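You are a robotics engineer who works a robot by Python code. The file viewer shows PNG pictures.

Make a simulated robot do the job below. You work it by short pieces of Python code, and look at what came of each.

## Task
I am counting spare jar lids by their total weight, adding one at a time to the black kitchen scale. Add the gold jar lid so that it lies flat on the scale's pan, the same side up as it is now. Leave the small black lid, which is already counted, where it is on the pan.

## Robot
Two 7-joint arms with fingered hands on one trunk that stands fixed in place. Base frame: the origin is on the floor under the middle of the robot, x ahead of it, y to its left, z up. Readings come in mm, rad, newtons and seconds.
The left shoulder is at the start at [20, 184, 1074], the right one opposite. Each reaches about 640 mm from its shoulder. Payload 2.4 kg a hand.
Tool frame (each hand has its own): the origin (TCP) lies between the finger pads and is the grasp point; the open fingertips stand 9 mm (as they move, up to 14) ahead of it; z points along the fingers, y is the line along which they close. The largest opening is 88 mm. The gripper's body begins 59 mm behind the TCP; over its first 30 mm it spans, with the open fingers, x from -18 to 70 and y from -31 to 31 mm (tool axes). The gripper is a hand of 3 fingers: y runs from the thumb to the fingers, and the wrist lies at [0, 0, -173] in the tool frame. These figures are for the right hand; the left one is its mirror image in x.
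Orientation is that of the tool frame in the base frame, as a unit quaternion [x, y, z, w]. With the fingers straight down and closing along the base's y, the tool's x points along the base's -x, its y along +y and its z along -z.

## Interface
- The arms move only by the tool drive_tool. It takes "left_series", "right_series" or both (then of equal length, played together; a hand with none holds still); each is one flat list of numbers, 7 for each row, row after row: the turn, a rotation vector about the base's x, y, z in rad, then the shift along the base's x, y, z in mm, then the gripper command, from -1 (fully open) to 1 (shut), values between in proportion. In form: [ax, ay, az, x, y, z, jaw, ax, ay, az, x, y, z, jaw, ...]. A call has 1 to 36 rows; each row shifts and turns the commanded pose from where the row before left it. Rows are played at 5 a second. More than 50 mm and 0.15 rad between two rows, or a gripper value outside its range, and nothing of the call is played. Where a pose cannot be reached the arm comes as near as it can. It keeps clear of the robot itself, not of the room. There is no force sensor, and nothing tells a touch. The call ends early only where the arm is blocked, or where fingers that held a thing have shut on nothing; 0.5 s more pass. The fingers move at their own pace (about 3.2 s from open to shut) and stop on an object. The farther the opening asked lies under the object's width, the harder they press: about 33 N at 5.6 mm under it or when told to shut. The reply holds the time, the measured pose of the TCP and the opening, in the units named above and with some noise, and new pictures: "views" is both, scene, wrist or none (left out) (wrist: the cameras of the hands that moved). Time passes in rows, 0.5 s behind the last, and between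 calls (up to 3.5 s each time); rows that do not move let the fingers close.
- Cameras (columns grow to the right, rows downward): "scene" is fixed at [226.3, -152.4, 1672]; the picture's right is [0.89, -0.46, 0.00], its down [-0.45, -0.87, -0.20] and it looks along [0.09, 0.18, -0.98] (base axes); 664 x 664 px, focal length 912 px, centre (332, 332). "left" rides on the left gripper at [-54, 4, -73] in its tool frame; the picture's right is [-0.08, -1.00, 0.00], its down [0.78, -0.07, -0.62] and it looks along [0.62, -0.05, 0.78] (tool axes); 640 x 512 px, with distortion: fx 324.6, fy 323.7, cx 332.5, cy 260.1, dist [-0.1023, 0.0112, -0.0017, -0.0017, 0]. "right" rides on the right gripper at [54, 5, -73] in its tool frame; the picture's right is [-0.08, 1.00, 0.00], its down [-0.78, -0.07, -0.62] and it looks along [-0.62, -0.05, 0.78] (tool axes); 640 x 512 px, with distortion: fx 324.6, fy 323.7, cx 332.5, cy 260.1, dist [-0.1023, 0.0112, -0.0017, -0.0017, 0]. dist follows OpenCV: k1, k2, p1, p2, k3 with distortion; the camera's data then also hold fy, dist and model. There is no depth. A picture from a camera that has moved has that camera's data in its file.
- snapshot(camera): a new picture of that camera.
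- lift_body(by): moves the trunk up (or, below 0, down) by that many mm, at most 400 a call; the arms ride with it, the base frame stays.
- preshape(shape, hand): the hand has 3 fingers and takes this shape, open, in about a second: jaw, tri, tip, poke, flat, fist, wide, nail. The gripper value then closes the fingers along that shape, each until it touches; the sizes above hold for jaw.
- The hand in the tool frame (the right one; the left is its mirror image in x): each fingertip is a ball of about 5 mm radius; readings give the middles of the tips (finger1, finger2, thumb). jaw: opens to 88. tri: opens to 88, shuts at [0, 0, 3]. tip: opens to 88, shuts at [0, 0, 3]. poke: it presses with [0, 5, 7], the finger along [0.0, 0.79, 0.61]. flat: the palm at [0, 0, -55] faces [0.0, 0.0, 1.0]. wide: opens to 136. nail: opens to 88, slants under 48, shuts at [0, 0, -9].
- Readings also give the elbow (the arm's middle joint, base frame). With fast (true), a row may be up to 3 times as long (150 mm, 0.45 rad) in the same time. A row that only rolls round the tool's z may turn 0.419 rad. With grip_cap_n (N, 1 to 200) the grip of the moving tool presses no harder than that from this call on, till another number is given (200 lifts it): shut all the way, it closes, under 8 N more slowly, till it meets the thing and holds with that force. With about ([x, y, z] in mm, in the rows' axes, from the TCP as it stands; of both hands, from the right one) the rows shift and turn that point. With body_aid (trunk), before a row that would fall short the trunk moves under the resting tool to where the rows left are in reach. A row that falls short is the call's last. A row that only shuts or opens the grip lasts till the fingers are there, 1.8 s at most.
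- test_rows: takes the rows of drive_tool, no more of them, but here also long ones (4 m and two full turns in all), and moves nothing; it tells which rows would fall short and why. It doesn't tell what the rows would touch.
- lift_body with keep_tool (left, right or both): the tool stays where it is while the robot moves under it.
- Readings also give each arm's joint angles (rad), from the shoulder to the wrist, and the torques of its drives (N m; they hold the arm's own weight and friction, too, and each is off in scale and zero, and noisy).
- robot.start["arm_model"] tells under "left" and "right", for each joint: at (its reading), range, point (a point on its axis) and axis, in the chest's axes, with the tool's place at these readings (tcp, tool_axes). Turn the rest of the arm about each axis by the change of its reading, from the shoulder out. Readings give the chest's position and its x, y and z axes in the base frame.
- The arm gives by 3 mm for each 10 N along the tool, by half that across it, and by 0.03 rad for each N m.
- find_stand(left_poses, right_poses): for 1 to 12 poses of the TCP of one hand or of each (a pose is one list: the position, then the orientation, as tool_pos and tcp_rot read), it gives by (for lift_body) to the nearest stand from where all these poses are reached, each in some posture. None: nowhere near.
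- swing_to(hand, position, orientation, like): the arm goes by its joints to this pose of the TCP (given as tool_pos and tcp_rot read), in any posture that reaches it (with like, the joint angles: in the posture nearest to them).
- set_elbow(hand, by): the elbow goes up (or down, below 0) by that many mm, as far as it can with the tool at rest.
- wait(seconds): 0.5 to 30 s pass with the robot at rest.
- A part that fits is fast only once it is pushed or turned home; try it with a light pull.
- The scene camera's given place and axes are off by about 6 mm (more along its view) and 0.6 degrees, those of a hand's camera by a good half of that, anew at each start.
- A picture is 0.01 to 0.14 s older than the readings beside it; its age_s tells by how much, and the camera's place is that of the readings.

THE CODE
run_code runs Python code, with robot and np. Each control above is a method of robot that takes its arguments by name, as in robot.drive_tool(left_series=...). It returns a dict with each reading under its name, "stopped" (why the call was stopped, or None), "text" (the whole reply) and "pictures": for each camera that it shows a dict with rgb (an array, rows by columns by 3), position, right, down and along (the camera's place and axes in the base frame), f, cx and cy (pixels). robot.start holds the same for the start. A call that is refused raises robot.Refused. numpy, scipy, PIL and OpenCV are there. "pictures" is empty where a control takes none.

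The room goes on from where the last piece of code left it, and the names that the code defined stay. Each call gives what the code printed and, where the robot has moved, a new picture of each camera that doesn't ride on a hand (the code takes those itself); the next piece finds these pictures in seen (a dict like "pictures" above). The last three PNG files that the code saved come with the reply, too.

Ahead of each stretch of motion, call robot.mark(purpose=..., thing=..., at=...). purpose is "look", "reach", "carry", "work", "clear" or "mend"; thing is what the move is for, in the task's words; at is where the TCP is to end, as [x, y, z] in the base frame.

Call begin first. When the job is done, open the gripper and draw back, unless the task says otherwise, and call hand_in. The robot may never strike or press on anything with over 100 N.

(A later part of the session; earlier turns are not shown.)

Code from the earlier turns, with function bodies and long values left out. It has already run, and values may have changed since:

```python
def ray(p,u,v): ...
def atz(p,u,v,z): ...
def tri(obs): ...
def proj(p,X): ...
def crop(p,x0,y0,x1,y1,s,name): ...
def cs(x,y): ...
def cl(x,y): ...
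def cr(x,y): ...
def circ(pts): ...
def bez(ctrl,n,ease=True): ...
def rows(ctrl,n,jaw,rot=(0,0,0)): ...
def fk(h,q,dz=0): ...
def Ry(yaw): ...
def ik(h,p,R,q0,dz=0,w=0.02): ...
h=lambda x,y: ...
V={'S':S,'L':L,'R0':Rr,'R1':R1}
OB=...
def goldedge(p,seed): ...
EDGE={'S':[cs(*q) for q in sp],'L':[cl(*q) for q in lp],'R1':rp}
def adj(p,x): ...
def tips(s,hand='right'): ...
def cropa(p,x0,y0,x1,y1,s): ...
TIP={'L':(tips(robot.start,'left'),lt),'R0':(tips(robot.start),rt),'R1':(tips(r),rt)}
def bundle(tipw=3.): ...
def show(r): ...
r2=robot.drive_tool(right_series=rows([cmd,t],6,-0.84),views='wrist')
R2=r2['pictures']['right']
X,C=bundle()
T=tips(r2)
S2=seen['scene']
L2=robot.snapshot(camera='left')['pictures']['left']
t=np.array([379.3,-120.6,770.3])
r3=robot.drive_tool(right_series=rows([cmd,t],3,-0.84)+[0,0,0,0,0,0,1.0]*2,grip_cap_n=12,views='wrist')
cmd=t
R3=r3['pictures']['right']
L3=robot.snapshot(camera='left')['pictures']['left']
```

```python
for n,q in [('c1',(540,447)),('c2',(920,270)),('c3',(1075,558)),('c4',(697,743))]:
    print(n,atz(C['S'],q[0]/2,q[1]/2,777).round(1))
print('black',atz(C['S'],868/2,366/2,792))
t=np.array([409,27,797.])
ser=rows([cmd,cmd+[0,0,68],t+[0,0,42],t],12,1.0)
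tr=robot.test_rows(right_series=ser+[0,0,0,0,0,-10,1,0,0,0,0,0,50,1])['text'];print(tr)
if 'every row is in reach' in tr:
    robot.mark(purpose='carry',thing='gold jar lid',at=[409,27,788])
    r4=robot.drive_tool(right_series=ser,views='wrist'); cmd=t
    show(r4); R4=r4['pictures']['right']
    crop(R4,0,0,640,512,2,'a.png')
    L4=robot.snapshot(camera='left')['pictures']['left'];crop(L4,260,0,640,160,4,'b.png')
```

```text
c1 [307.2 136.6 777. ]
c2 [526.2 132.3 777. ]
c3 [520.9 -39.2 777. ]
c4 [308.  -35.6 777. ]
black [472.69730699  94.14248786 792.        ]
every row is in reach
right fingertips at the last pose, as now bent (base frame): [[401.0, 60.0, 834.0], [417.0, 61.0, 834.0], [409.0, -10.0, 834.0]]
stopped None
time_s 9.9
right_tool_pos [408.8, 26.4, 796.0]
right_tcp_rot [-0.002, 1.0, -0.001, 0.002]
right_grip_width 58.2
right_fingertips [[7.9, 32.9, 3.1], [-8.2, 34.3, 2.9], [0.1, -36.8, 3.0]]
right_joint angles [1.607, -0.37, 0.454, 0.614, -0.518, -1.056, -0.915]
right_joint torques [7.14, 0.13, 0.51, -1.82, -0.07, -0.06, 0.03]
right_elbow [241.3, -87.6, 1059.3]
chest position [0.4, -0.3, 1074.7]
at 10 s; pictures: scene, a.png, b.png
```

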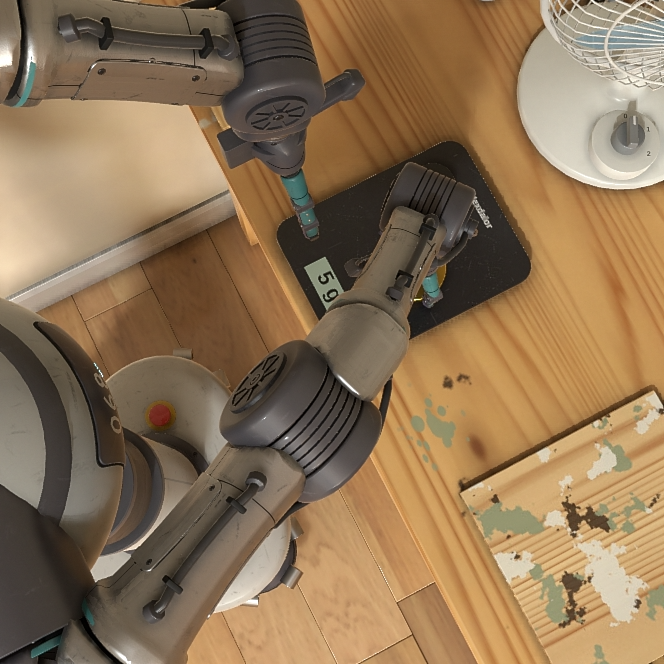

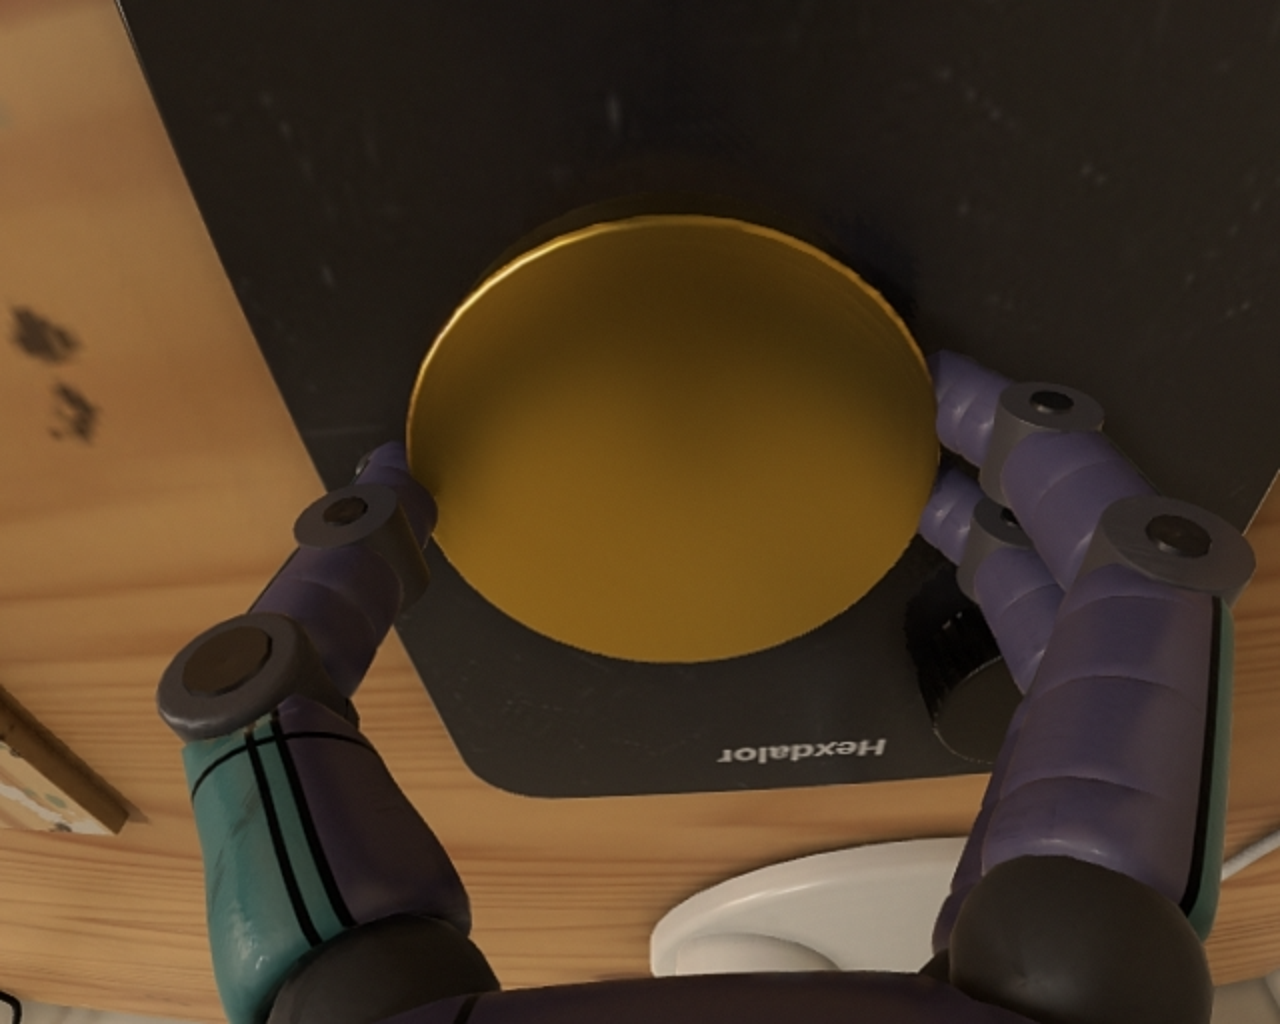

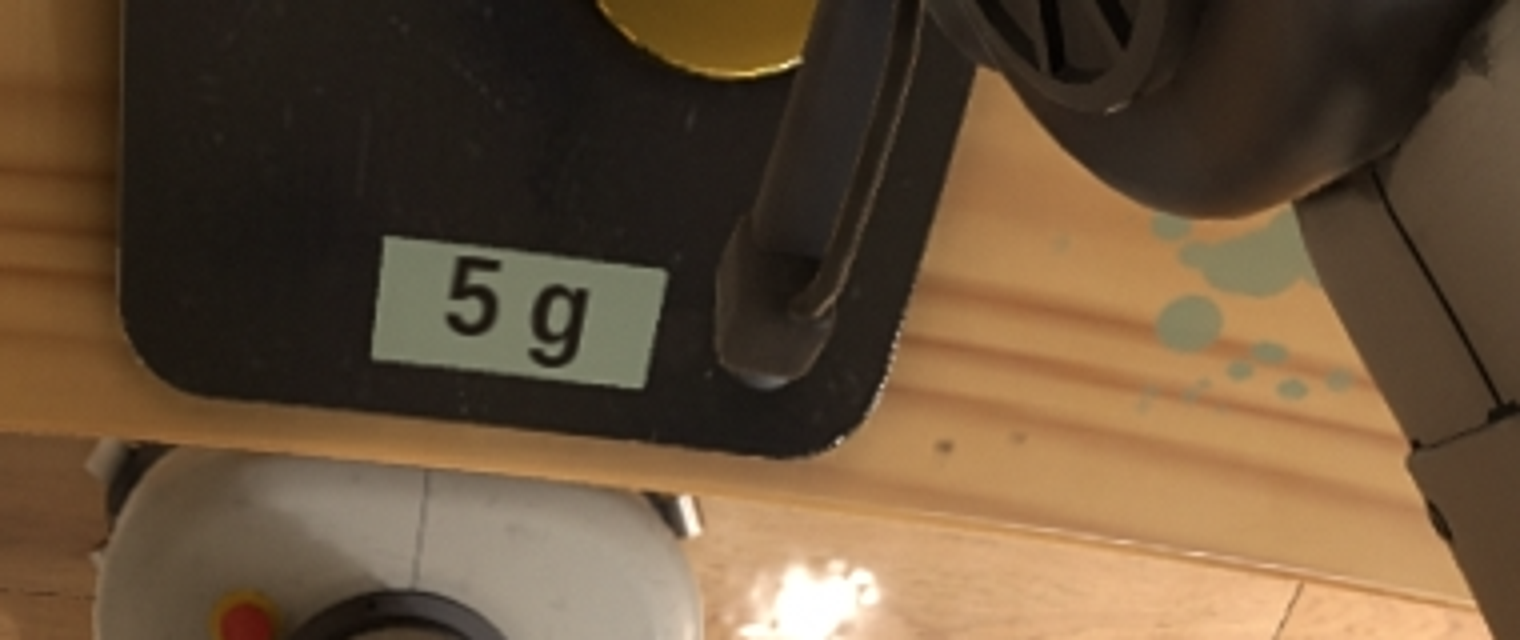

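```python
C4=adj(R4,X[12:18])
for z in (774,776,778,780):
    print(z,[atz(C4,*h(*q),z)[:2].round(1).tolist() for q in [(118,0),(215,230),(328,490)]],[atz(C['R1'],*h(*q),z)[:2].round(1).tolist() for q in [(1062,150),(1020,340),(975,520)]],[atz(C['R2'],*h(*q),z)[:2].round(1).tolist() for q in [(1280,333),(1205,495)]])
print(tri([(C4,*h(803,751)),(C['S'],260+881/4,120+363/4)]))
print(tri([(C4,*h(614,112)),(adj(L4,X[6:12]),260+691/4,120/4)]))
```

```text
774 [[349.1, -34.9], [377.1, -34.4], [421.9, -35.2]] [[354.1, -35.2], [397.6, -35.1], [455.0, -34.5]] [[369.1, -36.6], [397.0, -36.2]]
776 [[349.4, -33.5], [376.8, -33.0], [420.5, -33.8]] [[353.7, -36.4], [396.7, -36.2], [453.3, -35.7]] [[368.2, -38.7], [395.4, -38.3]]
778 [[349.7, -32.1], [376.4, -31.6], [419.2, -32.3]] [[353.4, -37.5], [395.8, -37.3], [451.6, -36.8]] [[367.3, -40.8], [393.8, -40.4]]
780 [[349.9, -30.7], [376.1, -30.2], [417.9, -30.9]] [[353.1, -38.6], [394.9, -38.4], [449.9, -37.9]] [[366.4, -42.9], [392.1, -42.6]]
(array([504.2,  50.8, 778.7]), [0.8, 0.8])
(array([368.6,  23.1, 784.3]), [0.3, 0.3])
at 10 s; pictures: none, as the robot has not moved
```

```python
t=cmd+[0,0,-9.5]
robot.mark(purpose='carry',thing='gold jar lid',at=t.tolist())
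r5=robot.drive_tool(right_series=rows([cmd,t],3,1.0),views='wrist'); cmd=t
show(r5); R5=r5['pictures']['right']
crop(R5,0,0,640,512,2,'a.png')
L5=robot.snapshot(camera='left')['pictures']['left'];crop(L5,260,0,640,160,4,'b.png')
```

```text
stopped None
time_s 10.7
right_tool_pos [408.6, 26.6, 788.8]
right_tcp_rot [-0.001, 1.0, -0.001, 0.002]
right_grip_width 58.2
right_fingertips [[7.9, 32.9, 3.1], [-8.2, 34.3, 2.9], [0.1, -36.8, 3.0]]
right_joint angles [1.552, -0.382, 0.443, 0.541, -0.524, -1.072, -0.93]
right_joint torques [7.0, -0.04, 0.38, -1.56, -0.13, 0.02, -0.03]
right_elbow [239.7, -83.5, 1045.3]
chest position [0.3, -0.3, 1074.7]
at 11 s; pictures: scene, a.png, b.png
```

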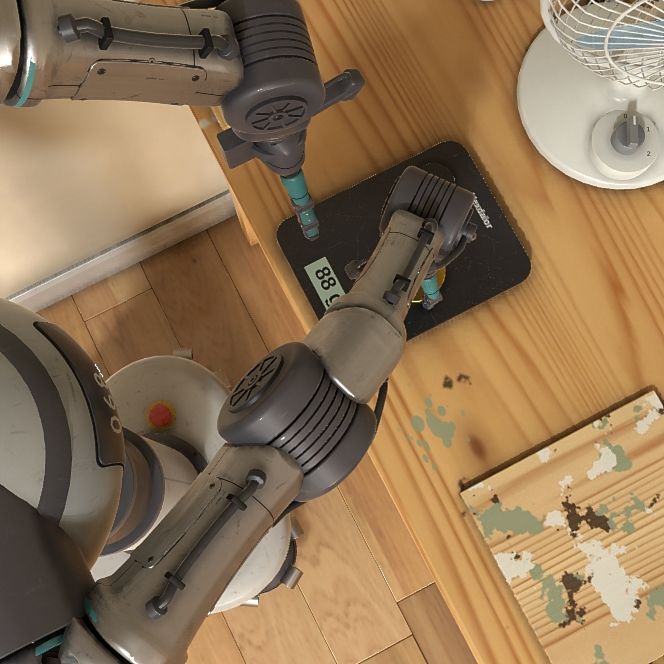

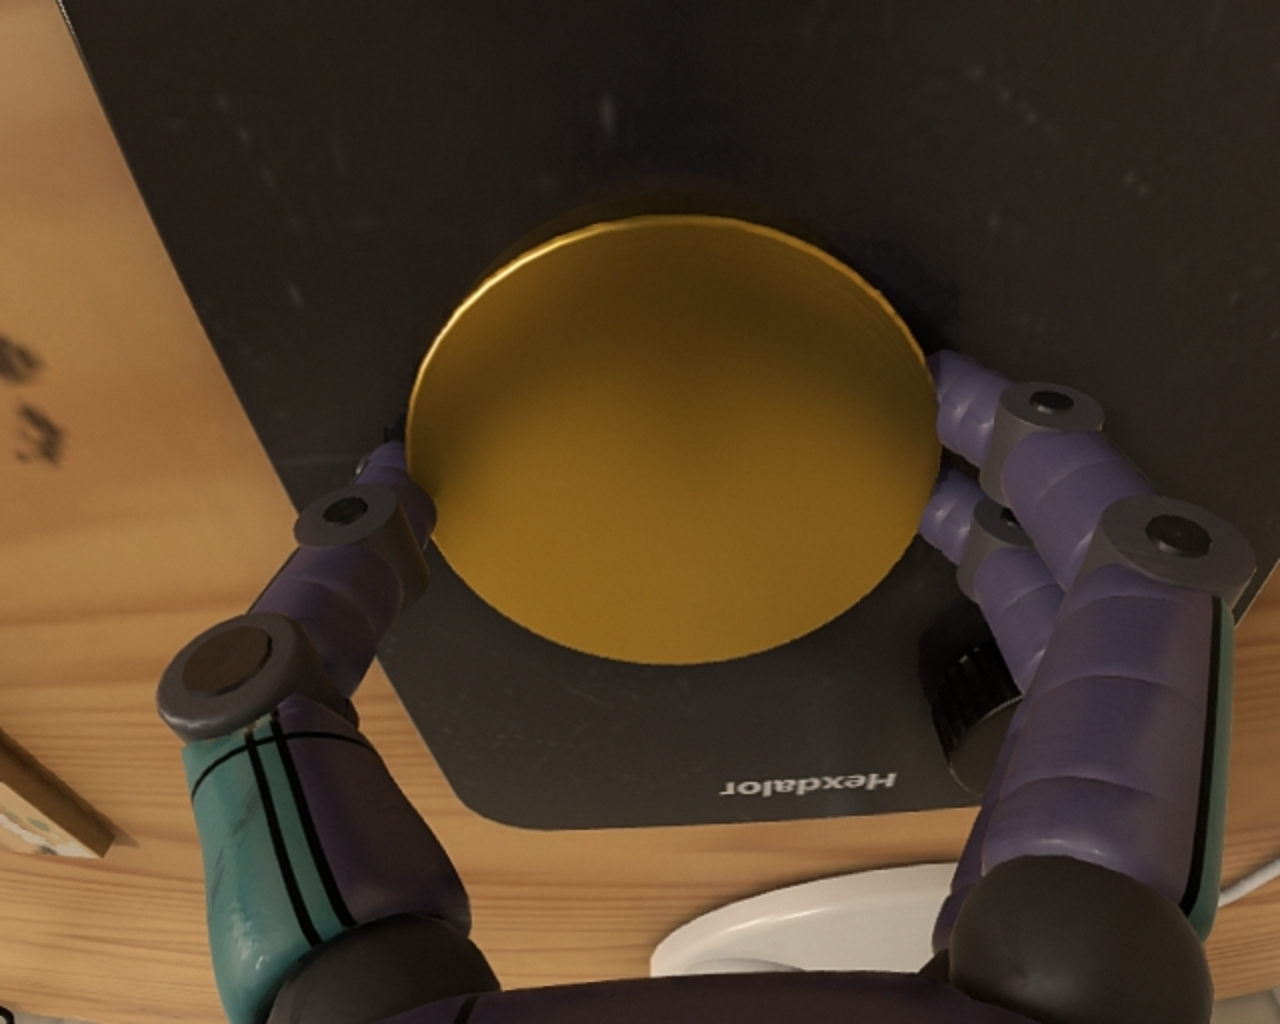

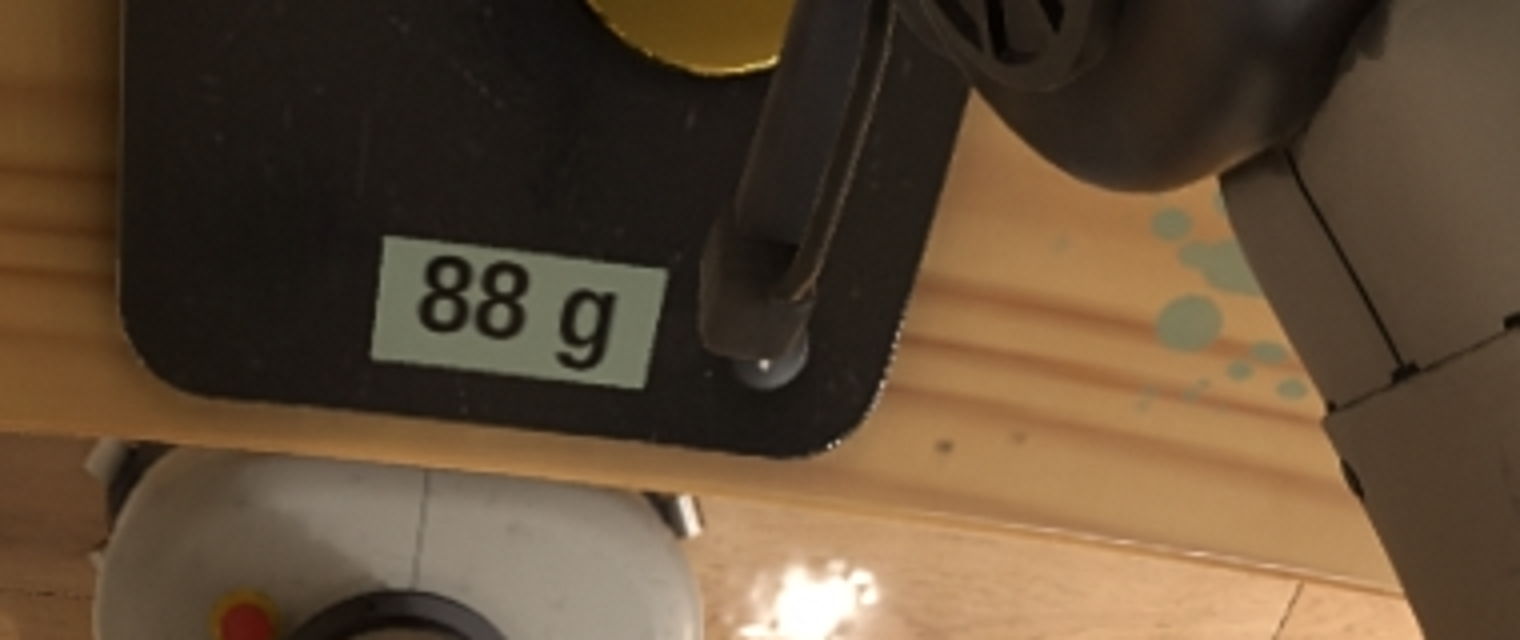

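```python
t=np.array([372,-115,885.])
ser=[0,0,0,0,0,0,-1.0]+rows([cmd,cmd+[0,0,95],t],9,-1.0)
tr=robot.test_rows(right_series=ser)['text'];print(tr)
if 'every row is in reach' in tr:
    robot.mark(purpose='clear',thing='gold jar lid',at=t.tolist())
    r6=robot.drive_tool(right_series=ser,views='both'); cmd=t
    show(r6); R6=r6['pictures']['right']; S6=r6['pictures']['scene']
    crop(R6,0,0,640,512,2,'a.png'); crop(S6,260,120,550,380,4,'c.png')
    L6=robot.snapshot(camera='left')['pictures']['left'];crop(L6,260,0,640,160,4,'b.png')
```

```text
every row is in reach
right fingertips at the last pose, as now bent (base frame): [[364.0, -82.0, 882.0], [380.0, -81.0, 882.0], [372.0, -152.0, 882.0]]
stopped None
time_s 14.1
right_tool_pos [371.3, -116.3, 884.3]
right_tcp_rot [-0.002, 1.0, -0.001, 0.002]
right_grip_width 88.1
right_fingertips [[7.2, 48.9, 3.2], [-8.5, 49.9, 3.3], [-0.2, -50.0, 2.6]]
right_joint angles [2.231, 0.101, 0.396, 1.602, -0.557, -0.761, -0.976]
right_joint torques [7.07, 0.74, 0.81, -1.2, -0.1, 0.02, 0.05]
right_elbow [226.4, -200.0, 1201.8]
chest position [0.4, -0.4, 1074.7]
at 14 s; pictures: scene, a.png, c.png, b.png
```

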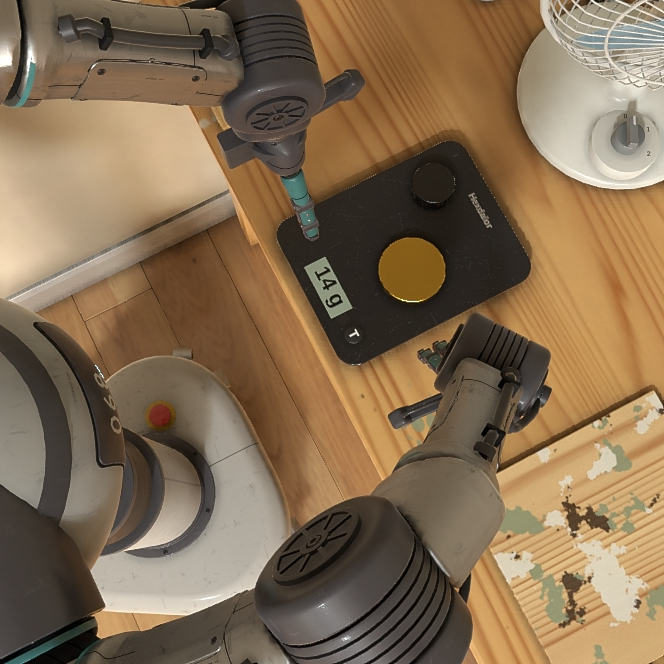

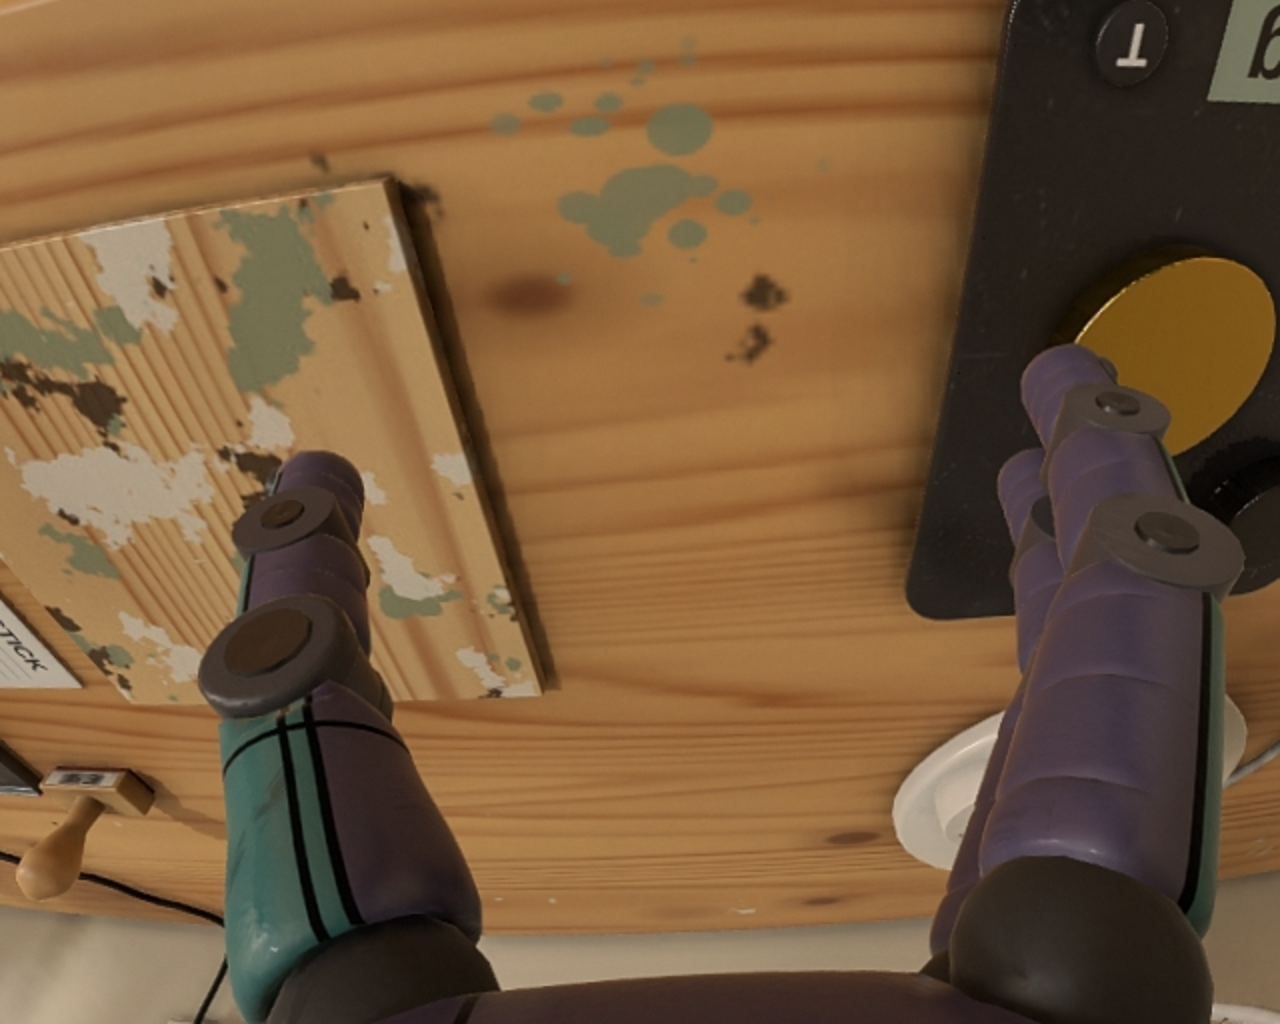

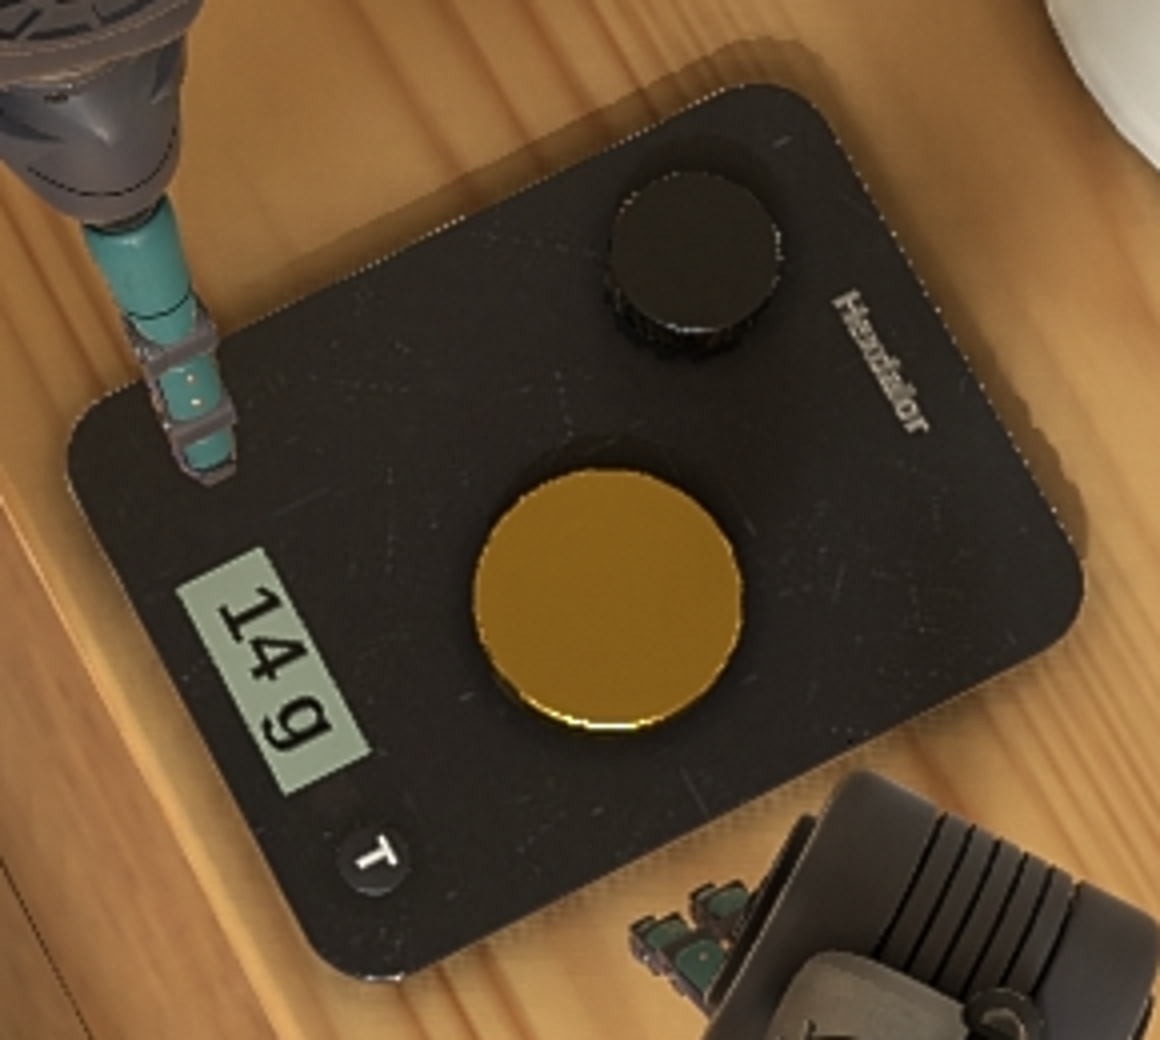

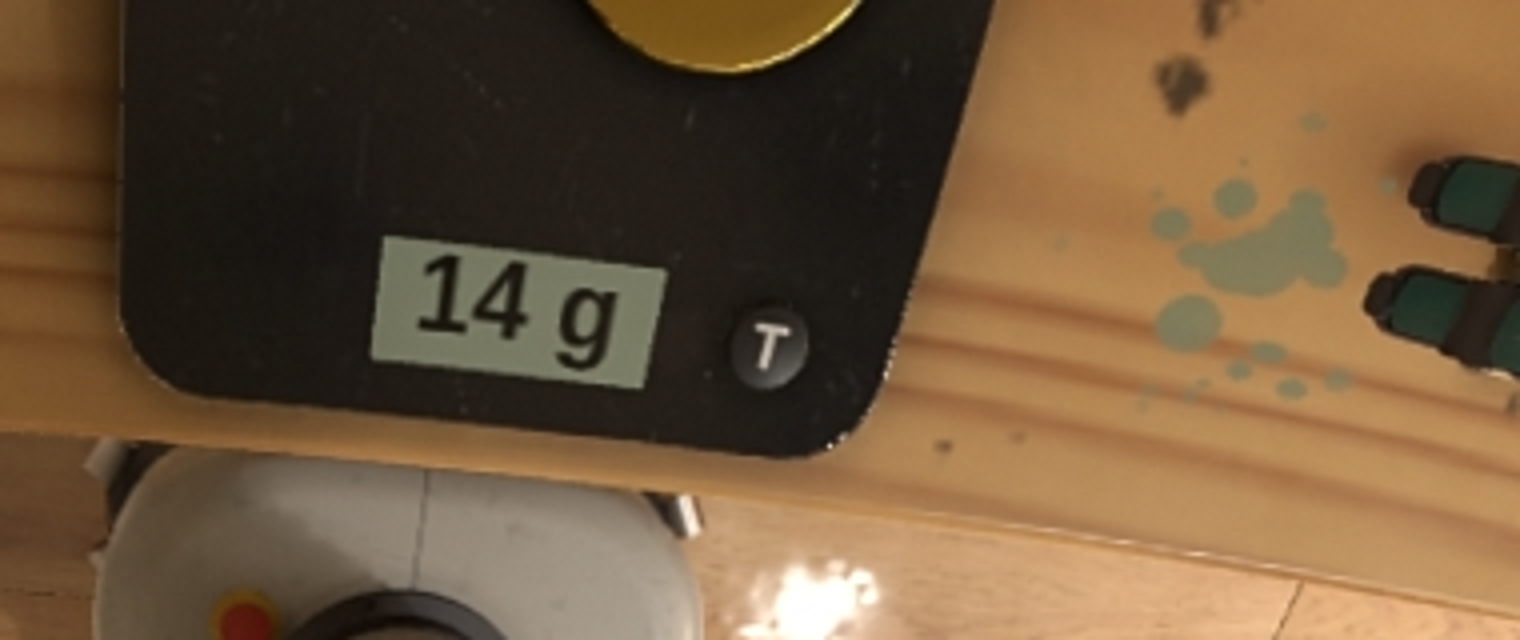

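Request:
hand_in()

```text
Handed in.
```

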